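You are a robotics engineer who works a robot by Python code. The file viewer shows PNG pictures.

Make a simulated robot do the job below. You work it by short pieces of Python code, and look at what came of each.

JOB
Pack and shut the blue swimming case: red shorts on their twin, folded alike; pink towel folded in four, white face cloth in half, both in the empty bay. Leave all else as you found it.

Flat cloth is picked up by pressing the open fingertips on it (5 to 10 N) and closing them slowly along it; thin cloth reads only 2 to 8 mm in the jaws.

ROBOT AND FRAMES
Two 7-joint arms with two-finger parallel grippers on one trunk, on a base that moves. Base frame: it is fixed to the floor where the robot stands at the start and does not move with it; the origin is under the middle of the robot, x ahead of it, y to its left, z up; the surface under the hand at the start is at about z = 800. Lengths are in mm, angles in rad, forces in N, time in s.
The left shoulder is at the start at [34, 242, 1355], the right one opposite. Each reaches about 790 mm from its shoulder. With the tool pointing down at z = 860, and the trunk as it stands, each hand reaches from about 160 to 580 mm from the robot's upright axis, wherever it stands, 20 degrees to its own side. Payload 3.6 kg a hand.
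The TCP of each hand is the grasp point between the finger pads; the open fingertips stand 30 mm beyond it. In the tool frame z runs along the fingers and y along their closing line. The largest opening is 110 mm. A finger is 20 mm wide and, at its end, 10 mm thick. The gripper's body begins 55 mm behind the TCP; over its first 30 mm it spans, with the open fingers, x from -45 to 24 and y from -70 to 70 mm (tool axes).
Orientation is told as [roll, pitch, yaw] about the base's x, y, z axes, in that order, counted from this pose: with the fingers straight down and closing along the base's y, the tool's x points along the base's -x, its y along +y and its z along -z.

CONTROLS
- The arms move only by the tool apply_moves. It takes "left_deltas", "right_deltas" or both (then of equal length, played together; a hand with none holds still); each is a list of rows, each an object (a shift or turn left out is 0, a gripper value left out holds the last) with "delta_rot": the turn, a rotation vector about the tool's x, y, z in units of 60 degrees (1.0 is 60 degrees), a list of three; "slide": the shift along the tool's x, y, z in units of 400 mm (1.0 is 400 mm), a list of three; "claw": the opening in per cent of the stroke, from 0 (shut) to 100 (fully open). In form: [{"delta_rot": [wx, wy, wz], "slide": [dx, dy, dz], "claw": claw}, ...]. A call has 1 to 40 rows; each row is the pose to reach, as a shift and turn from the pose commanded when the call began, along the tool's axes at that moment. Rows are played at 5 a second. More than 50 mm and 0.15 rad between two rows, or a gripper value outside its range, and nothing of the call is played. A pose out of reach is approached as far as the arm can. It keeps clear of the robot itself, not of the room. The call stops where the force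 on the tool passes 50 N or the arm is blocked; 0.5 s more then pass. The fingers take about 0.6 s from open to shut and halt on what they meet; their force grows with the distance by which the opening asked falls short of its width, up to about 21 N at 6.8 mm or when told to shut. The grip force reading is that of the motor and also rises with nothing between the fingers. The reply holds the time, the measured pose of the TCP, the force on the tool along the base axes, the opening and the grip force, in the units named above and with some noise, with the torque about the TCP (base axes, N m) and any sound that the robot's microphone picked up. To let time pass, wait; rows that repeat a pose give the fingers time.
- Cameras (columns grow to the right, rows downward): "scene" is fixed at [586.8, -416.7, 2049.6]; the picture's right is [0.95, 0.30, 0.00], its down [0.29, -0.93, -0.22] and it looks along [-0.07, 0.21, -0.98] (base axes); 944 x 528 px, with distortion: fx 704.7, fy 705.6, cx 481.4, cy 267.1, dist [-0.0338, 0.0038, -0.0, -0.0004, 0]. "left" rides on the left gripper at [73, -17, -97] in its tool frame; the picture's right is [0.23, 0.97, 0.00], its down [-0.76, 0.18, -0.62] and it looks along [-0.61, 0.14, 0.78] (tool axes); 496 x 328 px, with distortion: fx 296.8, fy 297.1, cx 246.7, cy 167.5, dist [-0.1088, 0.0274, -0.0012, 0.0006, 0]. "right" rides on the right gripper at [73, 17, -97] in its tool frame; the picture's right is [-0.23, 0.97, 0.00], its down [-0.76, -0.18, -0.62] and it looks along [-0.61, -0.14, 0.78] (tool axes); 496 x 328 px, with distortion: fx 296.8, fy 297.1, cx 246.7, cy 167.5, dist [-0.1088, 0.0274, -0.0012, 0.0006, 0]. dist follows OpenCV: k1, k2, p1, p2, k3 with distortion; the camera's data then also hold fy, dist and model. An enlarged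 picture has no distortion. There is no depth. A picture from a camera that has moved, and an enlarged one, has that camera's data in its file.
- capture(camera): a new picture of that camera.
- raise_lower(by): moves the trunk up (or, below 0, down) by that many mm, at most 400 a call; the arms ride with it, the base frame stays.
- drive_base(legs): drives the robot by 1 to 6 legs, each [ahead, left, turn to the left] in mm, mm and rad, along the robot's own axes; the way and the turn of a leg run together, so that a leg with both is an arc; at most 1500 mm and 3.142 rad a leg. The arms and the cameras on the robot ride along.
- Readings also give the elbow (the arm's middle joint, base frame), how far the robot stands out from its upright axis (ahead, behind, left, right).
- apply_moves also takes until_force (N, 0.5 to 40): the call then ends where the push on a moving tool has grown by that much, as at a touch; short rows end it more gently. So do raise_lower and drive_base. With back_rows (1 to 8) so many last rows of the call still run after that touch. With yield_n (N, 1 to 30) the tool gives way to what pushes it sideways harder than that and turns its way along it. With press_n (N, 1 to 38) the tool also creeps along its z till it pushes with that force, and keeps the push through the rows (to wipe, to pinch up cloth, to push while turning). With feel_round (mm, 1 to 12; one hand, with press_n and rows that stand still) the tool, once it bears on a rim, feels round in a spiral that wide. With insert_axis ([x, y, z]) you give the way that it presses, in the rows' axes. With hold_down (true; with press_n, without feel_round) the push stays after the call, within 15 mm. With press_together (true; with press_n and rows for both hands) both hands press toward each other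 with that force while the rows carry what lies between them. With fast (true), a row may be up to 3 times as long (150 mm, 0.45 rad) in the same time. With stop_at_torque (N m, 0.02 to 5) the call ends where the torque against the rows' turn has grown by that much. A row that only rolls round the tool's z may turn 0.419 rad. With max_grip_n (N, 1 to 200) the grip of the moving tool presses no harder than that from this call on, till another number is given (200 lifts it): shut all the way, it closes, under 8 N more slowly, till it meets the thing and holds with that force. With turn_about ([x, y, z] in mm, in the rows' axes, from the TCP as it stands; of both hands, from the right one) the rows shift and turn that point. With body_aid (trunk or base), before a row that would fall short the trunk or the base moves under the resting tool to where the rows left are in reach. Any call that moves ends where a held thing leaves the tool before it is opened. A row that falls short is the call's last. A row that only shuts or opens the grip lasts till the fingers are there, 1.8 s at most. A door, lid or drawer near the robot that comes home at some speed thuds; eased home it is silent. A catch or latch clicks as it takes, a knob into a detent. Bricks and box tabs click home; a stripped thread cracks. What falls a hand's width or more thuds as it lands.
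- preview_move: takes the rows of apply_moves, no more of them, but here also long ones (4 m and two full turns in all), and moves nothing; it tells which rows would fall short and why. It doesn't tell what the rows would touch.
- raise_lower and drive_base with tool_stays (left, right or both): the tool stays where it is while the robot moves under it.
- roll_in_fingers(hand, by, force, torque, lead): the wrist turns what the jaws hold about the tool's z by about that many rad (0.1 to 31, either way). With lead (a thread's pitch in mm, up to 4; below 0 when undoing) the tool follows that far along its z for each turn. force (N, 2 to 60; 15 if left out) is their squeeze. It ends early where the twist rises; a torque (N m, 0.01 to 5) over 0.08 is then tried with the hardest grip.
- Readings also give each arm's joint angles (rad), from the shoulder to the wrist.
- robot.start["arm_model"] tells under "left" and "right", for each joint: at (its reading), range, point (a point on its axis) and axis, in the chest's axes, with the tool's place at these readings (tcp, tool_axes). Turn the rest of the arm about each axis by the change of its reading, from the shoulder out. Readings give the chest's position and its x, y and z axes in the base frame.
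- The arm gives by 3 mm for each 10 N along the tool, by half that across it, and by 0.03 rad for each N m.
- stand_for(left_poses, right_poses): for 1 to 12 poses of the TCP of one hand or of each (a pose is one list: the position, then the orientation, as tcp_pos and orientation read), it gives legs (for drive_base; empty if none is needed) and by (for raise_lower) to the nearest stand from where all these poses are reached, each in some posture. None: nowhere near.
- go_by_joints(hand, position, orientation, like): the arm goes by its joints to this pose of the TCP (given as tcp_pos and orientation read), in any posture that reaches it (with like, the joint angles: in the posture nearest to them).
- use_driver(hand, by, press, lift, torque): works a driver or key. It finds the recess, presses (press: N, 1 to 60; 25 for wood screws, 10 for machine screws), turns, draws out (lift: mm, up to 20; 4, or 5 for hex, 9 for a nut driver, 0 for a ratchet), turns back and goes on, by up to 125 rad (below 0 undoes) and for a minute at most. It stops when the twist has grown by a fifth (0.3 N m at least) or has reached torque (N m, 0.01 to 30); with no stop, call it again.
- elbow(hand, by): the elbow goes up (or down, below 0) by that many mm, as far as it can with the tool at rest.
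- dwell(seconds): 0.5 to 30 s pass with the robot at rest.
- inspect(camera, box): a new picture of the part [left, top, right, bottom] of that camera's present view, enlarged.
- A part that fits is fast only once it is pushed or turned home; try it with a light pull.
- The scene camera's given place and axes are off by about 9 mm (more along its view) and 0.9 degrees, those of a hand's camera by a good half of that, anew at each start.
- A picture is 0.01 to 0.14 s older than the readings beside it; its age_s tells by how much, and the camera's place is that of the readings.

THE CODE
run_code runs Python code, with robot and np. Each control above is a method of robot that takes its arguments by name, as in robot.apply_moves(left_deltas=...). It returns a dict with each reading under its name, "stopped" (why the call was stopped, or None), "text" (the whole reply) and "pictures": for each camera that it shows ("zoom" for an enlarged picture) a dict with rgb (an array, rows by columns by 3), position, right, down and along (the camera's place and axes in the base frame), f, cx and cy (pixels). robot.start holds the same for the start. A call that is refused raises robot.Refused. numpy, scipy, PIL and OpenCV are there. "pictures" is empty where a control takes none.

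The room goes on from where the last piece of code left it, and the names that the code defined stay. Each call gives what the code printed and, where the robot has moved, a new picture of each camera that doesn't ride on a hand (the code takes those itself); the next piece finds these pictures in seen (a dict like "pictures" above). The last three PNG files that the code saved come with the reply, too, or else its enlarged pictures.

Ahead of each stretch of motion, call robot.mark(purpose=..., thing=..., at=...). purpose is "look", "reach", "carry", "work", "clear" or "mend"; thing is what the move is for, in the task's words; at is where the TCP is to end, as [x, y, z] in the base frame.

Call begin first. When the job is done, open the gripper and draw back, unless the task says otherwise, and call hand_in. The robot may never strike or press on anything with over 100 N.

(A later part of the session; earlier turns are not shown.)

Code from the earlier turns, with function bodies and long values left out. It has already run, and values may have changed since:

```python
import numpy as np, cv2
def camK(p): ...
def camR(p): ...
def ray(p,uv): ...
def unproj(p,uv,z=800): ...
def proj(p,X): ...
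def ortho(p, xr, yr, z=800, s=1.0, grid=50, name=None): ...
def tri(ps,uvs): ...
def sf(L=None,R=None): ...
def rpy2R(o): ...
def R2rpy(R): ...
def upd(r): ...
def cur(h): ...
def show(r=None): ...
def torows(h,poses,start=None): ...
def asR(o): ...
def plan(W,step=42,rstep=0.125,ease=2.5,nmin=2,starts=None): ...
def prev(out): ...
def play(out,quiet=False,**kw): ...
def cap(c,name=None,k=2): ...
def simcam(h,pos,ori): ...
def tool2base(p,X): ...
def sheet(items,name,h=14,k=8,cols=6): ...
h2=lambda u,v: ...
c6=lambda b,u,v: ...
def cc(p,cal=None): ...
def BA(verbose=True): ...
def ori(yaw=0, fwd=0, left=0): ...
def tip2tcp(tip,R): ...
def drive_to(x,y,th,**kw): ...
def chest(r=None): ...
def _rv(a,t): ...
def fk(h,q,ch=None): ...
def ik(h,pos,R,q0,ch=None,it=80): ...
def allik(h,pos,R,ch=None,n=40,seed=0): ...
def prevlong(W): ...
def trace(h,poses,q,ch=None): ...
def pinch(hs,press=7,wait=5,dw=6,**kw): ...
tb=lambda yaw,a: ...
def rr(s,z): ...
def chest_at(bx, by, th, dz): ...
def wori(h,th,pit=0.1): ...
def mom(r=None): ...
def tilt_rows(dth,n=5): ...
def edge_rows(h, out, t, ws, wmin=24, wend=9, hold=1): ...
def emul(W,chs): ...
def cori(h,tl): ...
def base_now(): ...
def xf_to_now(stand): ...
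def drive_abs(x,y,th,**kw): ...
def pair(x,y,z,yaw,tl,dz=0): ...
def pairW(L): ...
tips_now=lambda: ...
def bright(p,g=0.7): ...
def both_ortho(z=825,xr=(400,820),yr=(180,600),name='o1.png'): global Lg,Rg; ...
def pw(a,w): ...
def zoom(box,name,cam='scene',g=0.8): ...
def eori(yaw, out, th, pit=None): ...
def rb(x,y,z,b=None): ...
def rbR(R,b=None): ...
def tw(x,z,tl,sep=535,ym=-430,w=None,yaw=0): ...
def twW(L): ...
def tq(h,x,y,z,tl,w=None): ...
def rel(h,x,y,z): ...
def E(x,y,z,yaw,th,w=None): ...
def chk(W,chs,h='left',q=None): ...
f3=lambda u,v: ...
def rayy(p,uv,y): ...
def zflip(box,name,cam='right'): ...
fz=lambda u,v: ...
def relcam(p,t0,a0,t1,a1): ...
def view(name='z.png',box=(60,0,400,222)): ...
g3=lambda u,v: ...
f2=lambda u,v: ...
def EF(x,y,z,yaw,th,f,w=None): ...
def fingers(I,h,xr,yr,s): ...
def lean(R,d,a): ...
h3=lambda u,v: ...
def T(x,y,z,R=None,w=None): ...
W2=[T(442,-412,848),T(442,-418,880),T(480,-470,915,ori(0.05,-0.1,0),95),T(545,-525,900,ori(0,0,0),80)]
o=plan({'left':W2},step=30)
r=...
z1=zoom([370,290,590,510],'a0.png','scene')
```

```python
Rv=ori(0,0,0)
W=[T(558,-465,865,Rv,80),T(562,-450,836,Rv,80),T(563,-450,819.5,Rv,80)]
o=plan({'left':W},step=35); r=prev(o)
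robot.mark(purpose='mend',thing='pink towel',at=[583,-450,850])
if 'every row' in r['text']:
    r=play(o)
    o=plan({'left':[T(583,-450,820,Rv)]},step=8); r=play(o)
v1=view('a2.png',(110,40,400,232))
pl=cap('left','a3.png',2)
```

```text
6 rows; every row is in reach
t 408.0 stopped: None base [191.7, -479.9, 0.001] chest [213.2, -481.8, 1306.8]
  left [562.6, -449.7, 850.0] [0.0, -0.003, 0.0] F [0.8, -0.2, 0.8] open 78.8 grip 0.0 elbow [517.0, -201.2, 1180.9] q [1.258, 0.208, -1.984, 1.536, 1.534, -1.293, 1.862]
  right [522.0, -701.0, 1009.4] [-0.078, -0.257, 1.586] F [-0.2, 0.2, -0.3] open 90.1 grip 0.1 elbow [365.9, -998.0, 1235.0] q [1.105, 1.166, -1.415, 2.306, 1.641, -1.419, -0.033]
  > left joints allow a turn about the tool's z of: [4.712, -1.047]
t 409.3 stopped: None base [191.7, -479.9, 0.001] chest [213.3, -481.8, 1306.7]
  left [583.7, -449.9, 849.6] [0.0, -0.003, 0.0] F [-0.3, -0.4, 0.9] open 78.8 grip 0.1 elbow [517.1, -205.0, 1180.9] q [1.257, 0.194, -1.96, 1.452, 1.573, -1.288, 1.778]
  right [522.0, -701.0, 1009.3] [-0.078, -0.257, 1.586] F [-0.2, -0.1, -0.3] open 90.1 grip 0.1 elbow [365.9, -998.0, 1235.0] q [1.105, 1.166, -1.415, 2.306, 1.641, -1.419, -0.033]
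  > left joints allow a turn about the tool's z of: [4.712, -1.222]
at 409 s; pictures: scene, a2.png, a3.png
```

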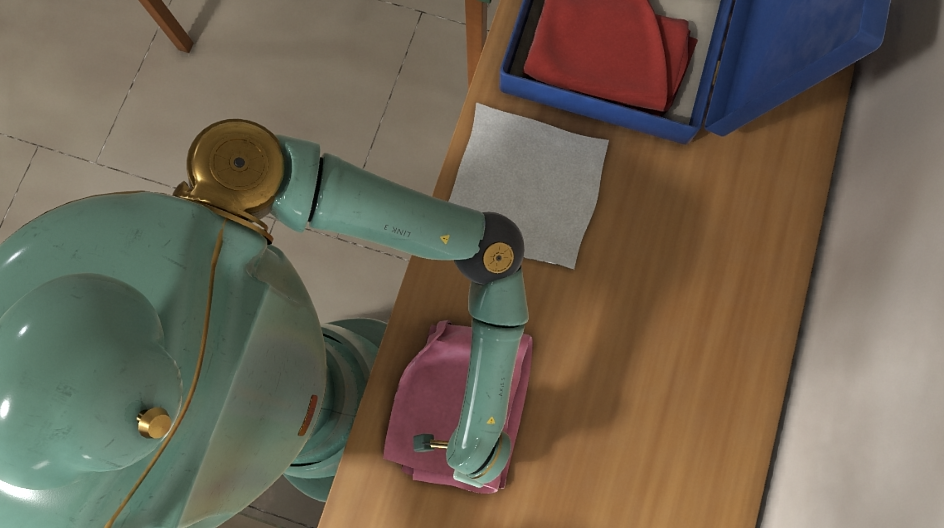

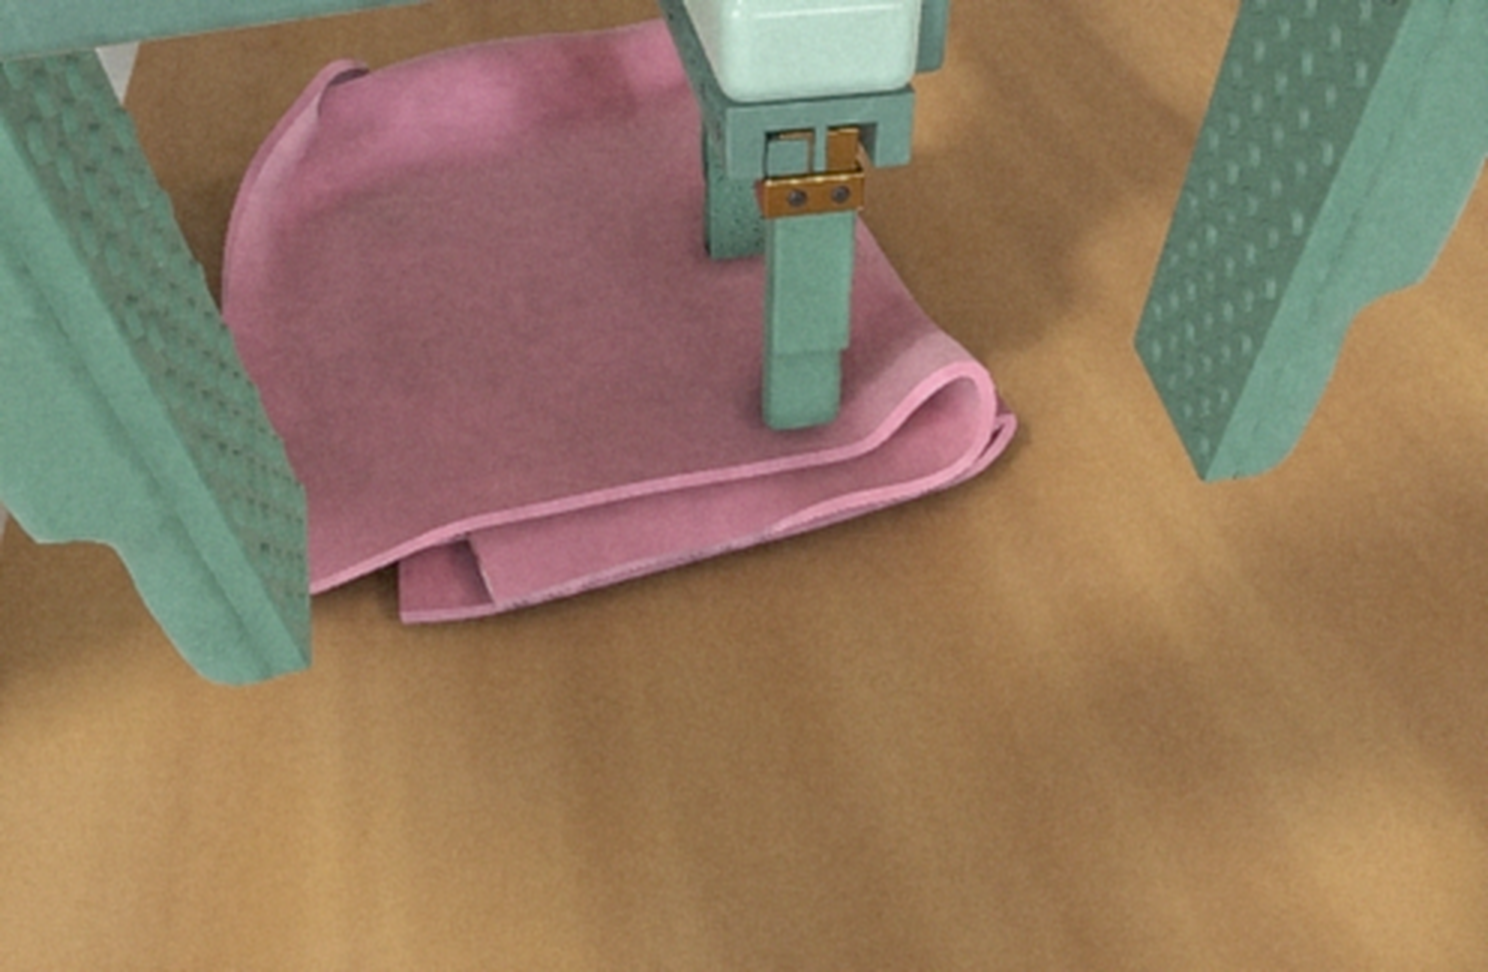

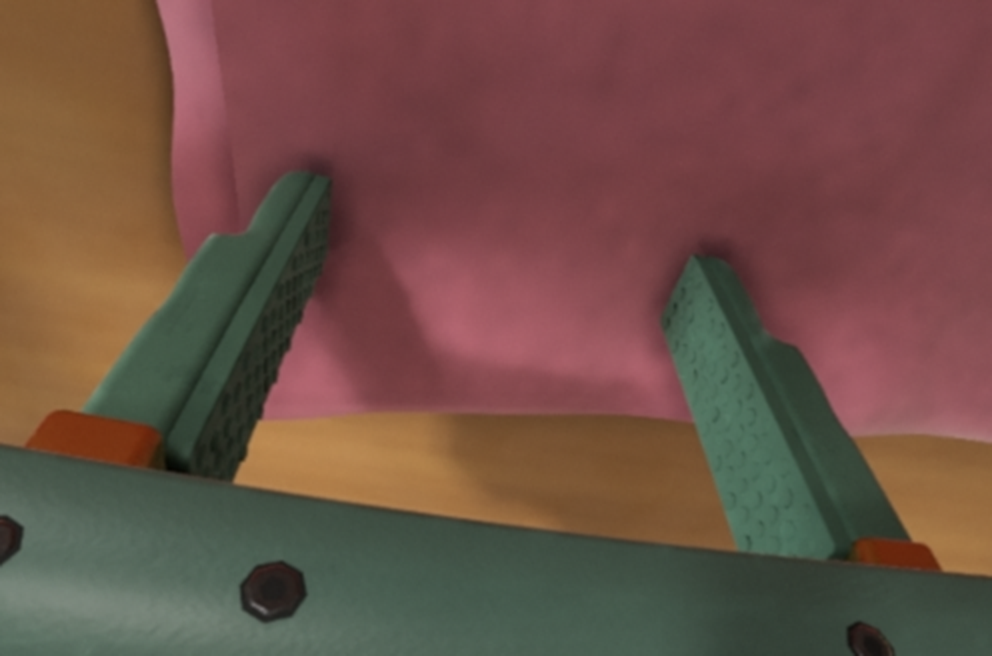

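```python
robot.mark(purpose='mend',thing='pink towel',at=[612,-450,856])
o=plan({'left':[T(592,-450,825,Rv),T(612,-450,826,Rv)]},step=8); r=play(o)
v1=view('a2.png',(110,40,400,232))
z1=zoom([370,290,590,510],'a0.png','scene')
I=ortho(cc(z1),(400,700),(-570,-220),815,3,50,'a1.png')
```

```text
t 410.8 stopped: None base [191.7, -479.9, 0.001] chest [213.3, -481.7, 1306.7]
  left [611.7, -450.1, 856.3] [-0.003, 0.007, 0.0] F [0.4, -0.4, 0.2] open 78.8 grip 0.1 elbow [519.0, -212.1, 1183.9] q [1.262, 0.173, -1.922, 1.344, 1.644, -1.3, 1.663]
  right [522.0, -700.9, 1009.3] [-0.078, -0.257, 1.586] F [-0.2, 0.1, -0.3] open 90.1 grip 0.1 elbow [365.9, -998.0, 1235.0] q [1.105, 1.166, -1.415, 2.306, 1.641, -1.419, -0.033]
  > left joints allow a turn about the tool's z of: [4.538, -1.396]
at 411 s; pictures: scene, a2.png, a0.png, a1.png
```

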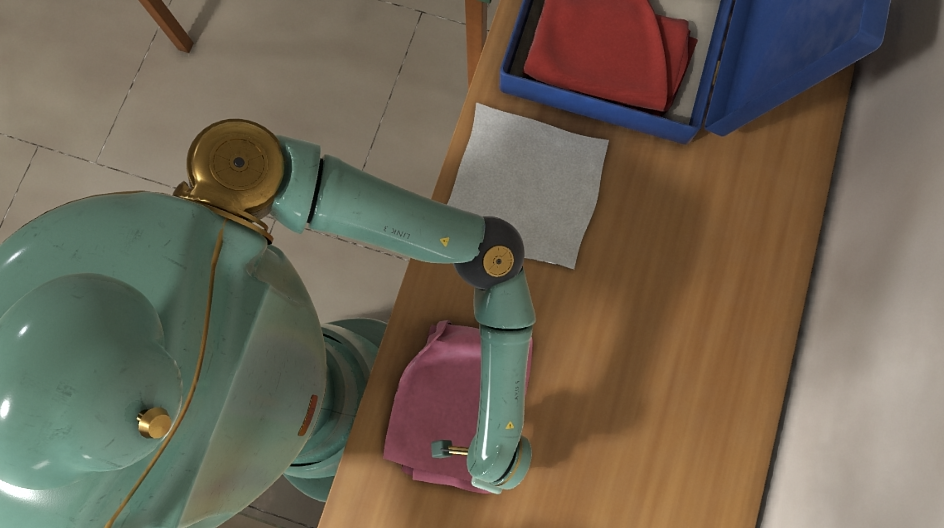

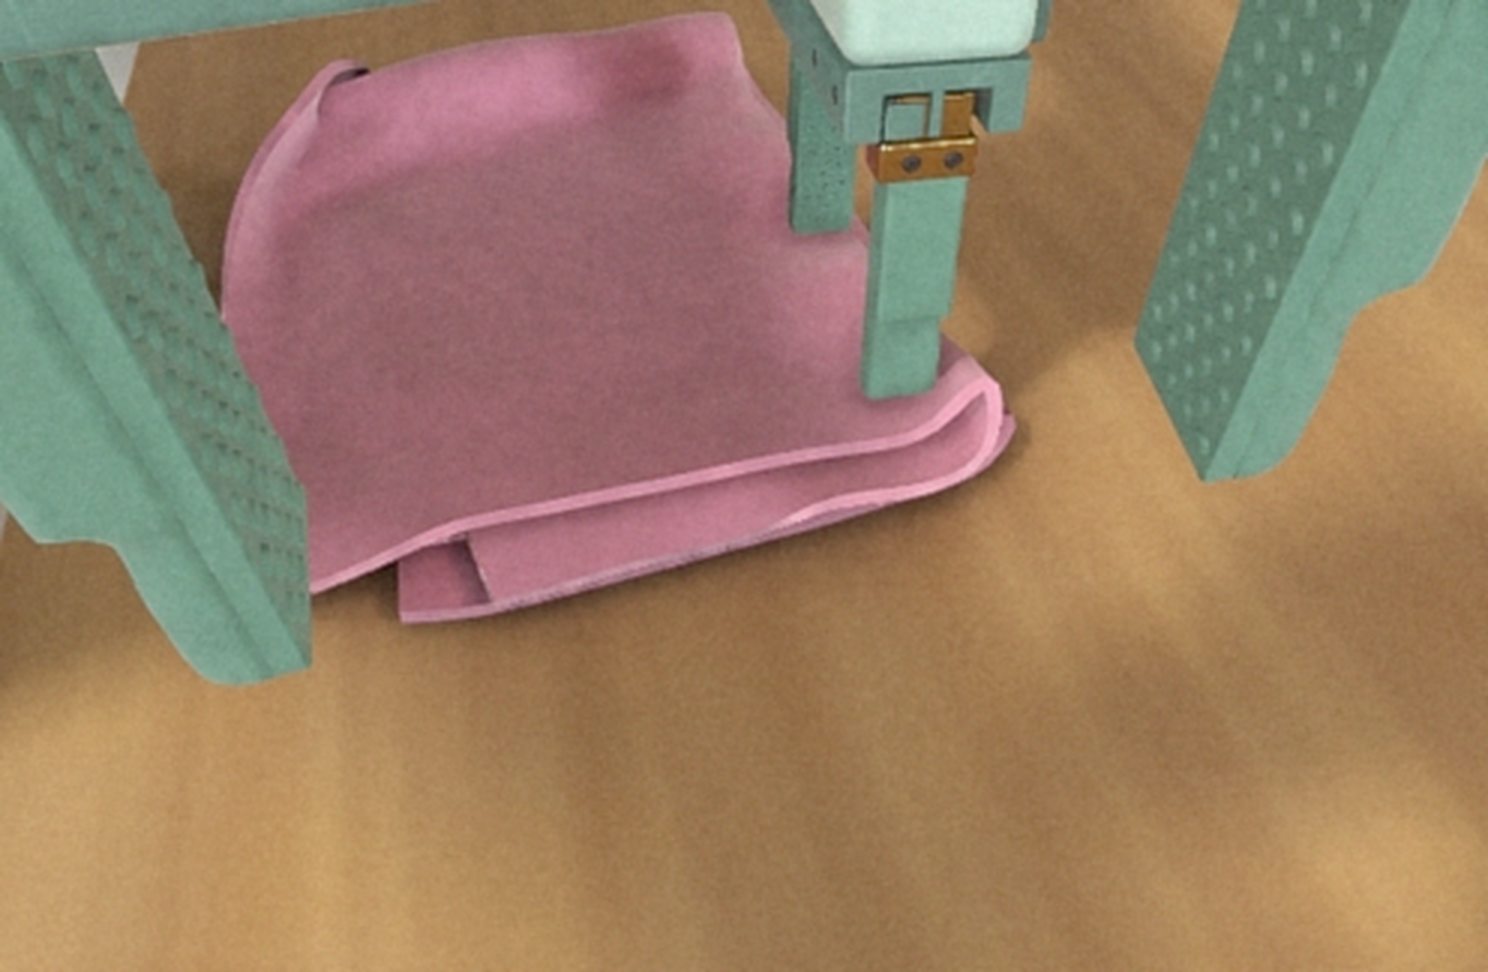

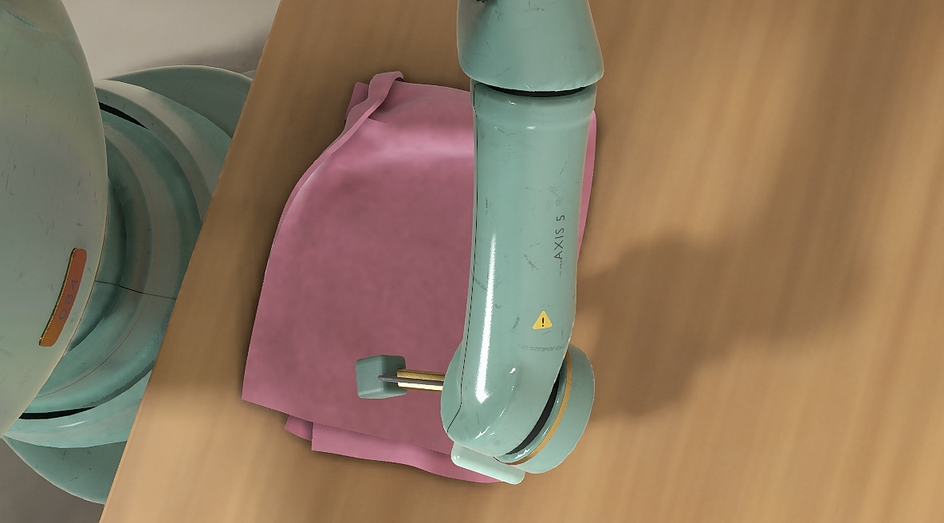

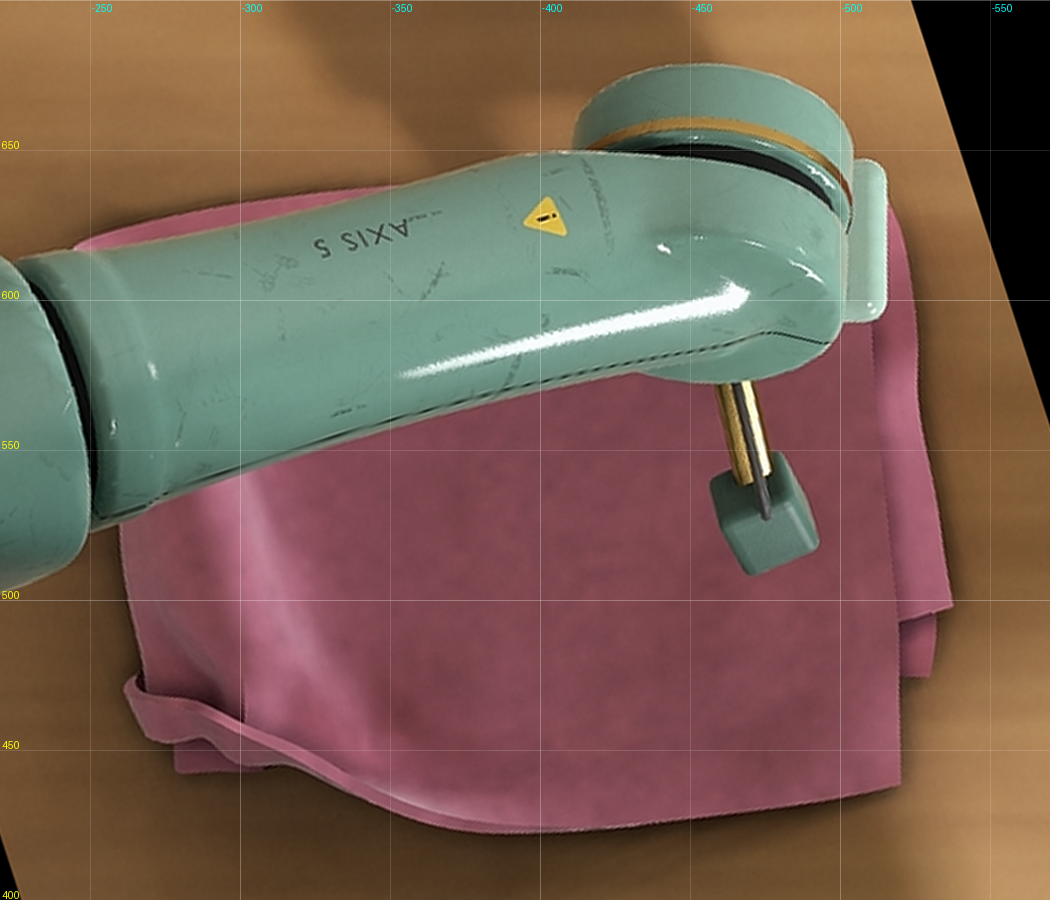

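```python
P=cc(v1)
def rayy(P,uv,y):
    a=np.array(unproj(P,uv,800.)).ravel(); b=np.array(unproj(P,uv,900.)).ravel()
    if len(a)==2: a=np.r_[a,800];b=np.r_[b,900]
    s=(y-a[1])/(b[1]-a[1]); return (a+s*(b-a)).round(1)
for n,uv,y in [('L4',(600,497),-516),('L4',(700,474),-514),('L4',(800,455),-512),('L4',(900,440),-511),('L4 apex',(985,385),-512),('L3 corner',(493,600),-537),('L3',(650,565),-531),('L3',(780,522),-527),('L3',(850,499),-526),('L3',(930,490),-524),('L1 corner',(402,612),-530)]:
    print(n,rayy(P,g3(*uv),y))
print(tips_now())
```

```text
L4 [ 521.2 -516.   817.8]
L4 [ 548.5 -514.   819.1]
L4 [ 576.6 -512.   819.2]
L4 [ 605.6 -511.   818.7]
L4 apex [ 628.4 -512.   835.5]
L3 corner [ 490.8 -537.   807.2]
L3 [ 531.8 -531.   805.1]
L3 [ 567.8 -527.   809.8]
L3 [ 587.4 -526.   813.6]
L3 [ 610.9 -524.   810.7]
L1 corner [ 467.5 -530.   800.5]
[array([ 611.5, -450.2,  826.3]), array([ 524.2, -693.3,  980.4])]
at 411 s; pictures: none, as the robot has not moved
```

```python
yw=0.04; th=-0.02
W=[T(604,-456,852,Rv,70),E(582,-492,850,yw,th,44),E(578,-498.5,832,yw,th,42),E(578,-498.5,815.3,yw,th,42)]
o=plan({'left':W},step=25); r=prev(o)
robot.mark(purpose='mend',thing='pink towel',at=[float(a) for a in W[-1][0].round(0)])
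if 'every row' in r['text']: r=play(o); mom()
v1=view('a2.png',(180,60,360,179))
pl=cap('left','a3.png',2)
print(tips_now())
```

```text
6 rows; every row is in reach
t 412.7 stopped: None base [191.7, -479.9, 0.001] chest [213.2, -481.9, 1306.8]
  left [578.4, -499.6, 845.3] [0.026, 0.0, 0.04] F [0.3, -0.1, 1.8] open 42.0 grip 0.1 elbow [513.9, -257.0, 1172.1] q [1.225, 0.028, -1.953, 1.302, 1.616, -1.34, 1.847]
  right [521.9, -701.0, 1009.3] [-0.078, -0.257, 1.586] F [-0.2, 0.0, -0.2] open 90.1 grip 0.1 elbow [365.9, -998.0, 1235.0] q [1.105, 1.166, -1.415, 2.306, 1.641, -1.417, -0.033]
  > left joints allow a turn about the tool's z of: [4.712, -1.222]
   moments [0.09, 0.08, 0.01] [0.0, -0.02, 0.01]
[array([ 578.4, -498.8,  815.3]), array([ 524.1, -693.4,  980.4])]
at 413 s; pictures: scene, a2.png, a3.png
```

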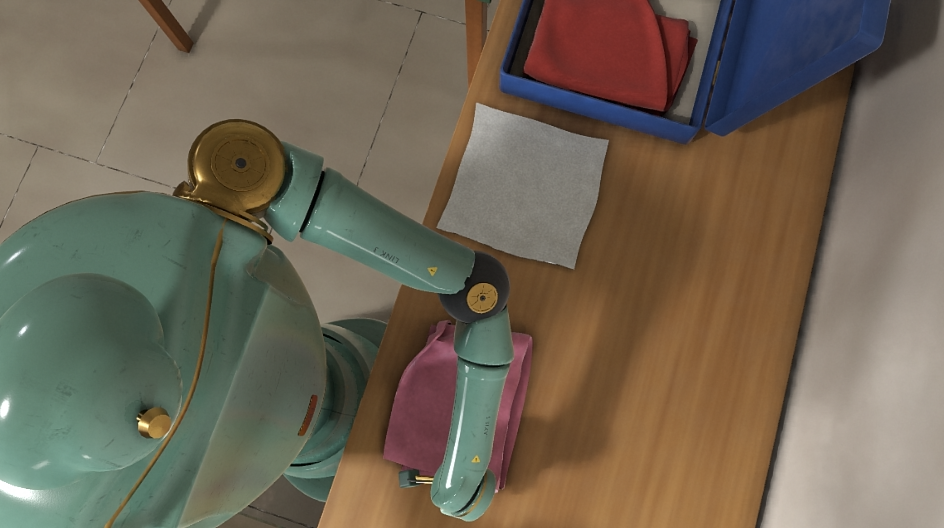

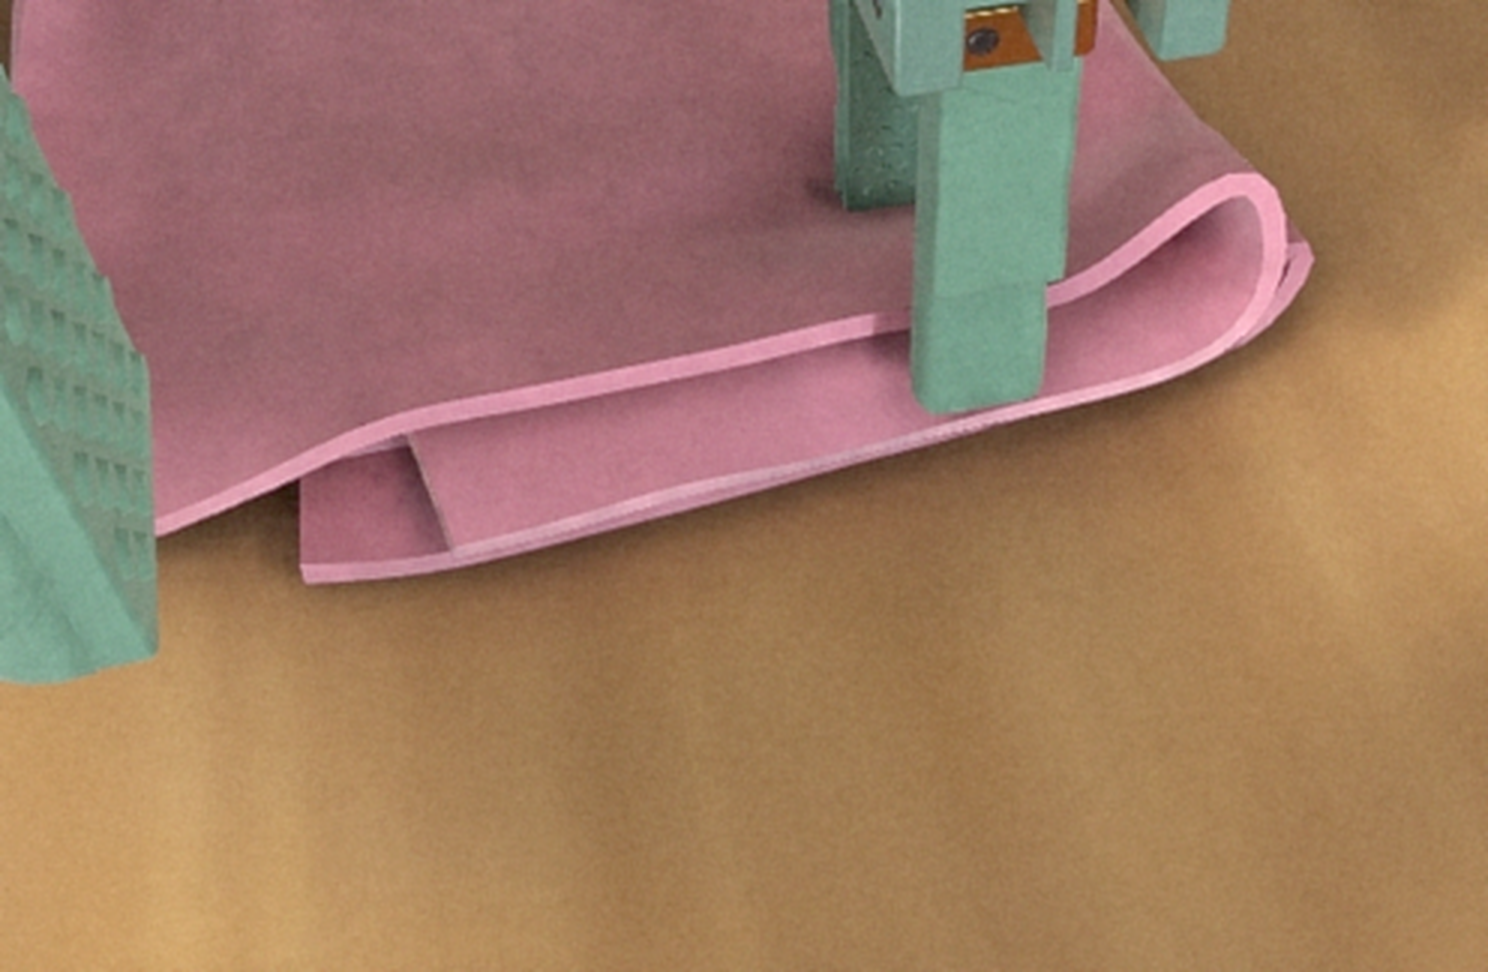

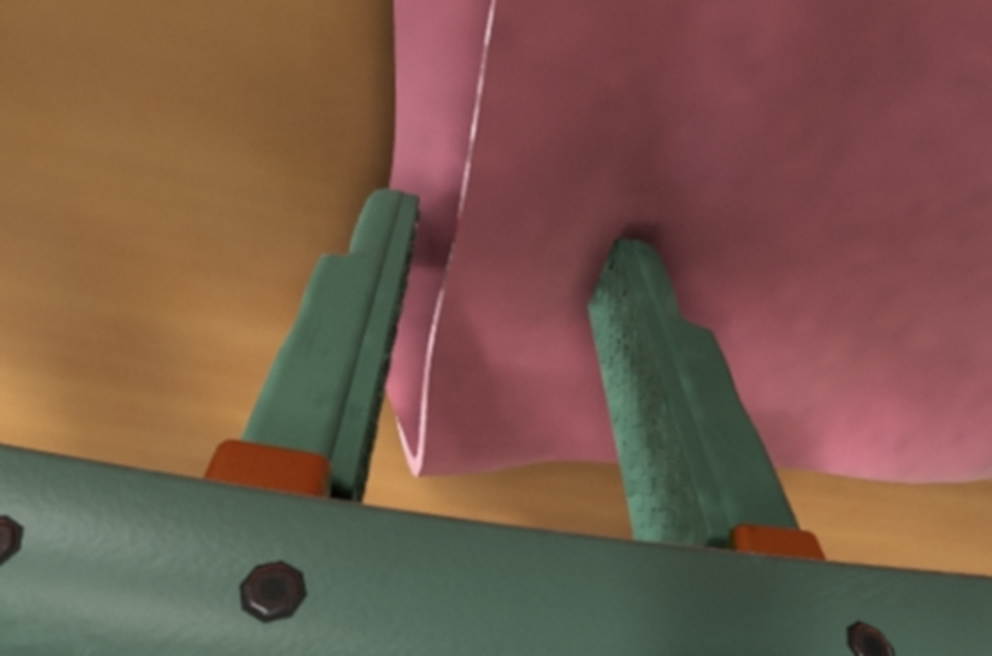

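```python
out=np.array([np.sin(yw),-np.cos(yw),0])
rows=edge_rows('left',out,0.8,[37,32,27,22,17,12,6,0,0],wmin=24,wend=7)
robot.mark(purpose='mend',thing='pink towel',at=[float(a) for a in rows[-1][0].round(0)])
r=play({'left':rows}); mom()
v1=view('a2.png',(180,60,360,179))
pl=cap('left','a3.png',2)
print(tips_now())
```

```text
t 414.9 stopped: None base [191.7, -479.9, 0.001] chest [213.2, -481.9, 1306.8]
  left [577.2, -482.6, 845.8] [0.031, -0.009, 0.04] F [1.0, -1.4, 2.7] open 10.7 grip 15.2 elbow [516.0, -241.0, 1174.8] q [1.236, 0.079, -1.963, 1.367, 1.592, -1.337, 1.868]
  right [521.9, -701.1, 1009.3] [-0.078, -0.257, 1.586] F [-0.2, 0.1, -0.2] open 90.1 grip 0.1 elbow [365.9, -998.0, 1235.0] q [1.105, 1.166, -1.415, 2.306, 1.641, -1.417, -0.033]
  > left joints allow a turn about the tool's z of: [4.712, -1.047]
   moments [0.04, 0.07, 0.01] [0.0, -0.03, 0.0]
[array([ 577.4, -481.7,  815.8]), array([ 524.1, -693.5,  980.4])]
at 415 s; pictures: scene, a2.png, a3.png
```

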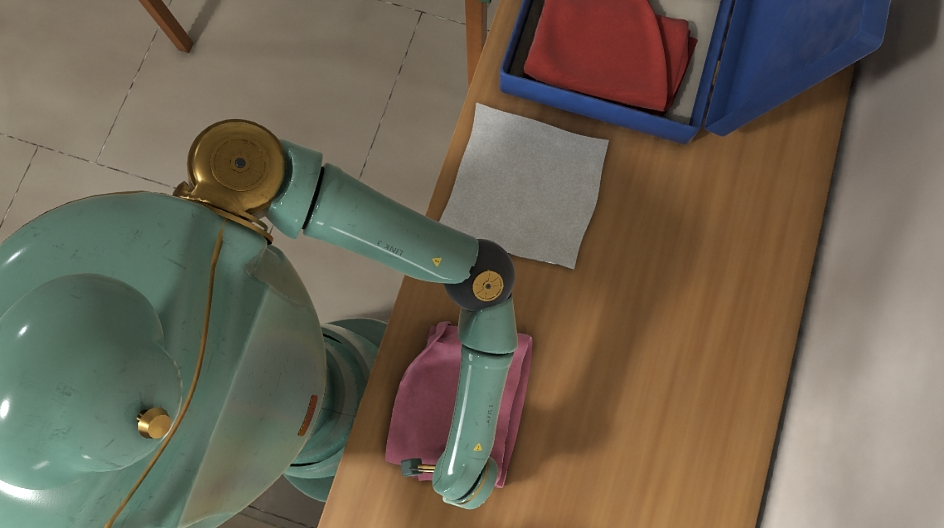

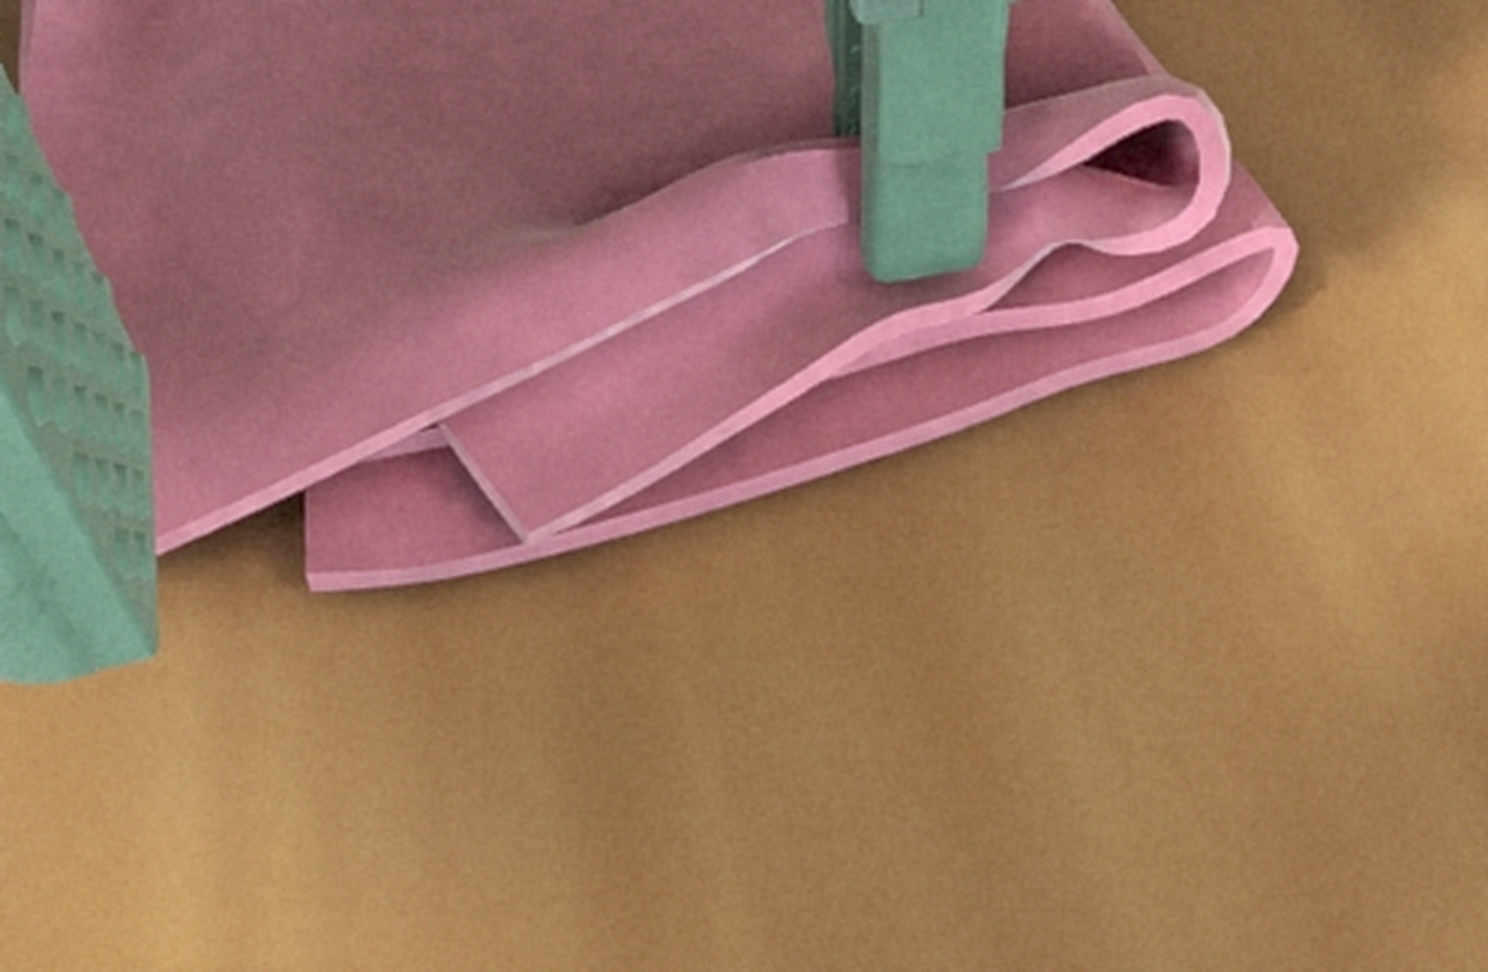

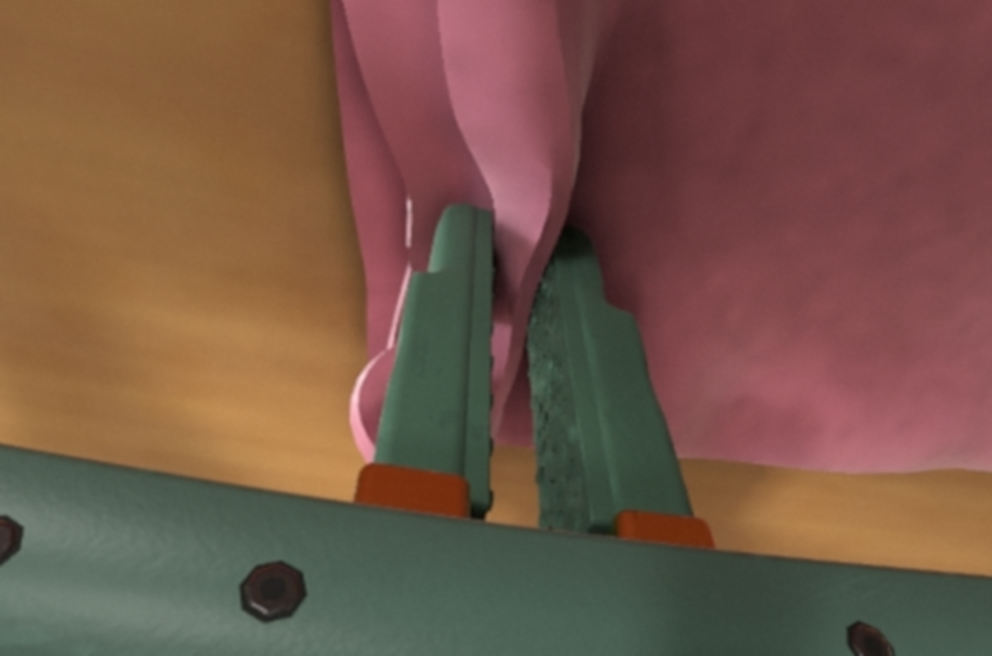

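```python
rows=edge_rows('left',out,0.3,[16,23,30,37,44],wmin=24,wend=7)
robot.mark(purpose='mend',thing='pink towel',at=[float(a) for a in rows[-1][0].round(0)])
r=play({'left':rows}); mom()
v1=view('a2.png',(180,60,360,179))
pl=cap('left','a3.png',2)
print(tips_now())
```

```text
t 416.3 stopped: None base [191.7, -479.9, 0.001] chest [213.2, -481.8, 1306.8]
  left [577.9, -498.0, 844.7] [0.025, -0.002, 0.04] F [0.7, 0.5, 1.6] open 44.1 grip 1.0 elbow [514.0, -255.0, 1170.9] q [1.222, 0.035, -1.95, 1.311, 1.609, -1.34, 1.848]
  right [521.9, -701.0, 1009.4] [-0.078, -0.257, 1.586] F [-0.1, 0.1, -0.3] open 90.1 grip 0.1 elbow [365.9, -998.0, 1235.0] q [1.105, 1.166, -1.415, 2.306, 1.641, -1.419, -0.033]
  > left joints allow a turn about the tool's z of: [4.712, -1.222]
   moments [0.09, 0.07, 0.0] [0.0, -0.02, 0.01]
[array([ 577.9, -497.2,  814.7]), array([ 524.1, -693.4,  980.5])]
at 416 s; pictures: scene, a2.png, a3.png
```

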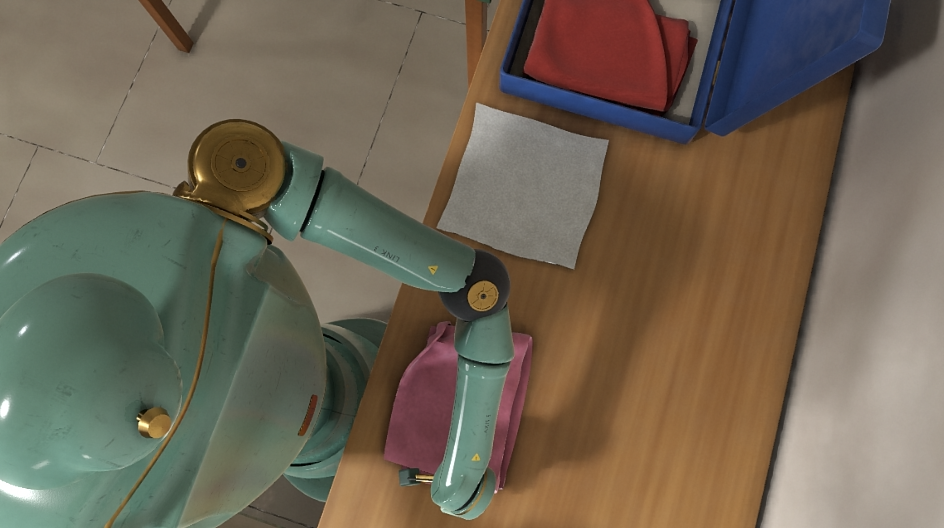

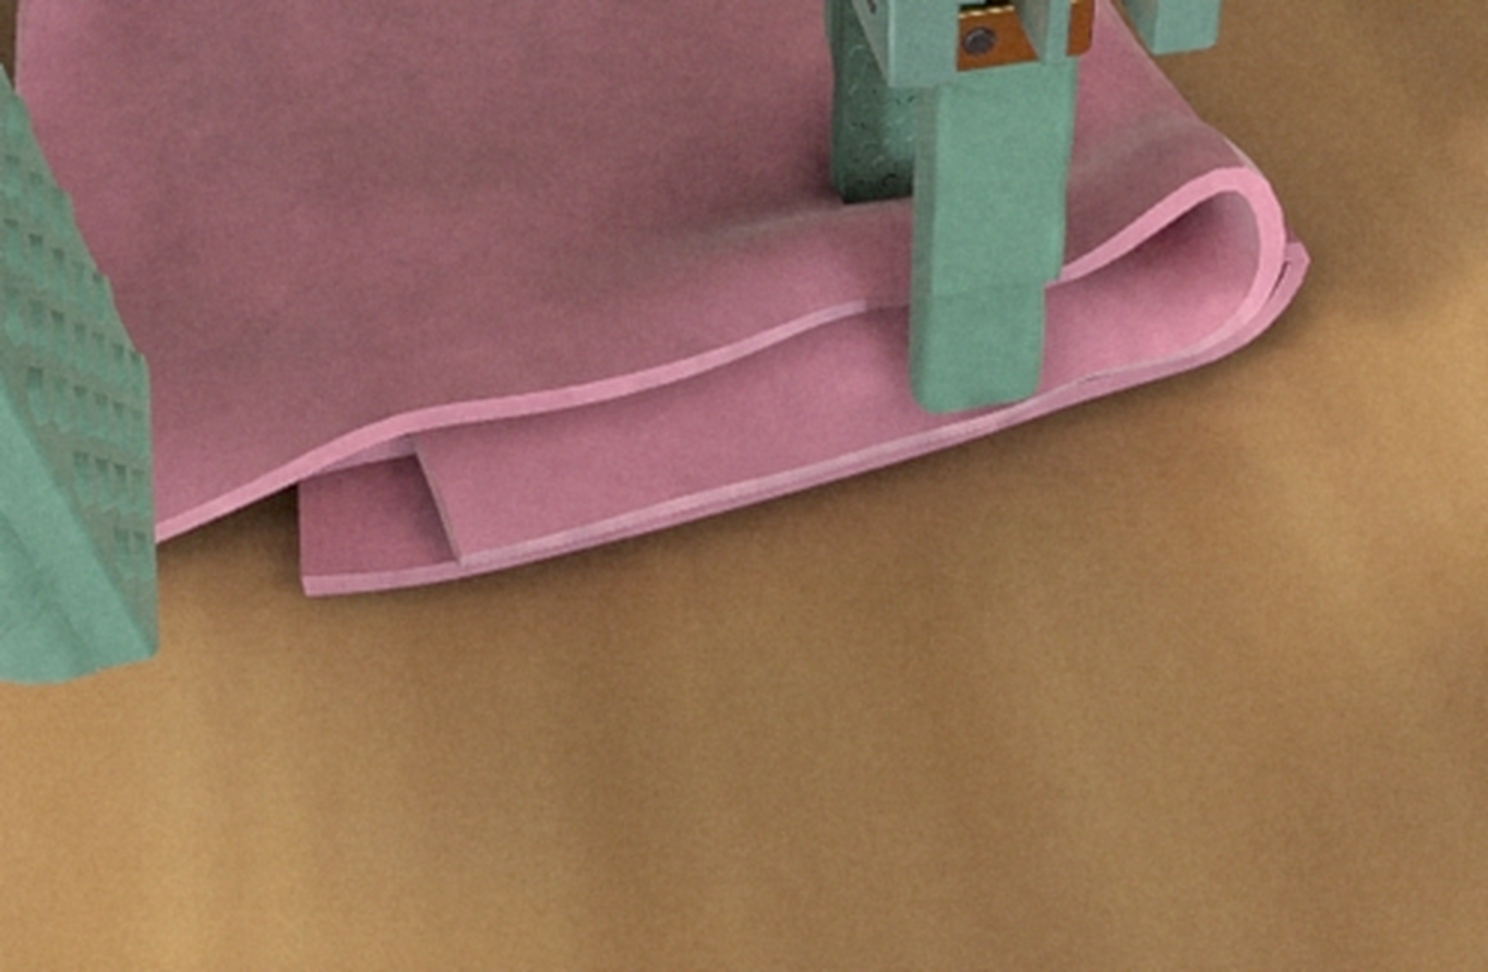

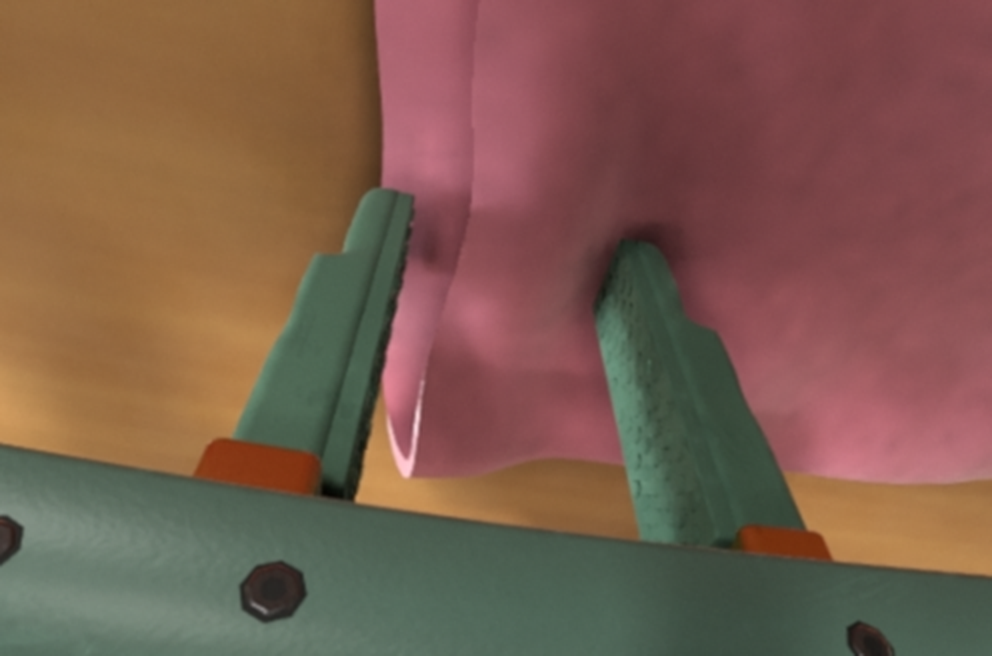

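```python
yin=-497.2+22.0; zin=816.6; t=-1.9
rows=[]
for w in [42,37,32,27,22,17,12,6,0,0]:
    th=-t/(max(w,22)+10)   # E: th>0 = +y finger lower
    we=max(w,6)
    rows.append(E(577+np.sin(yw)*we/2,yin-we/2*np.cos(th),zin+(we/2+5)*np.sin(th),yw,th,w))
robot.mark(purpose='mend',thing='pink towel',at=[float(a) for a in rows[-1][0].round(0)])
r=play({'left':rows}); mom()
v1=view('a2.png',(180,60,360,179))
pl=cap('left','a3.png',2)
print(tips_now())
```

```text
t 423.5 stopped: None base [191.7, -479.9, 0.001] chest [213.2, -481.8, 1306.8]
  left [577.6, -476.6, 847.4] [-0.057, -0.003, 0.047] F [0.4, -0.9, 1.3] open 8.8 grip 11.5 elbow [514.0, -217.1, 1172.0] q [1.222, 0.157, -1.929, 1.429, 1.538, -1.255, 1.826]
  right [521.9, -701.0, 1009.3] [-0.078, -0.257, 1.586] F [-0.4, 0.0, -0.1] open 90.1 grip 0.1 elbow [365.9, -998.0, 1235.0] q [1.105, 1.166, -1.415, 2.306, 1.641, -1.417, -0.033]
  > left joints allow a turn about the tool's z of: [4.712, -1.047]
   moments [0.07, 0.07, 0.01] [0.01, -0.05, -0.01]
[array([ 577.8, -478.3,  817.4]), array([ 524.1, -693.4,  980.4])]
at 424 s; pictures: scene, a2.png, a3.png
```

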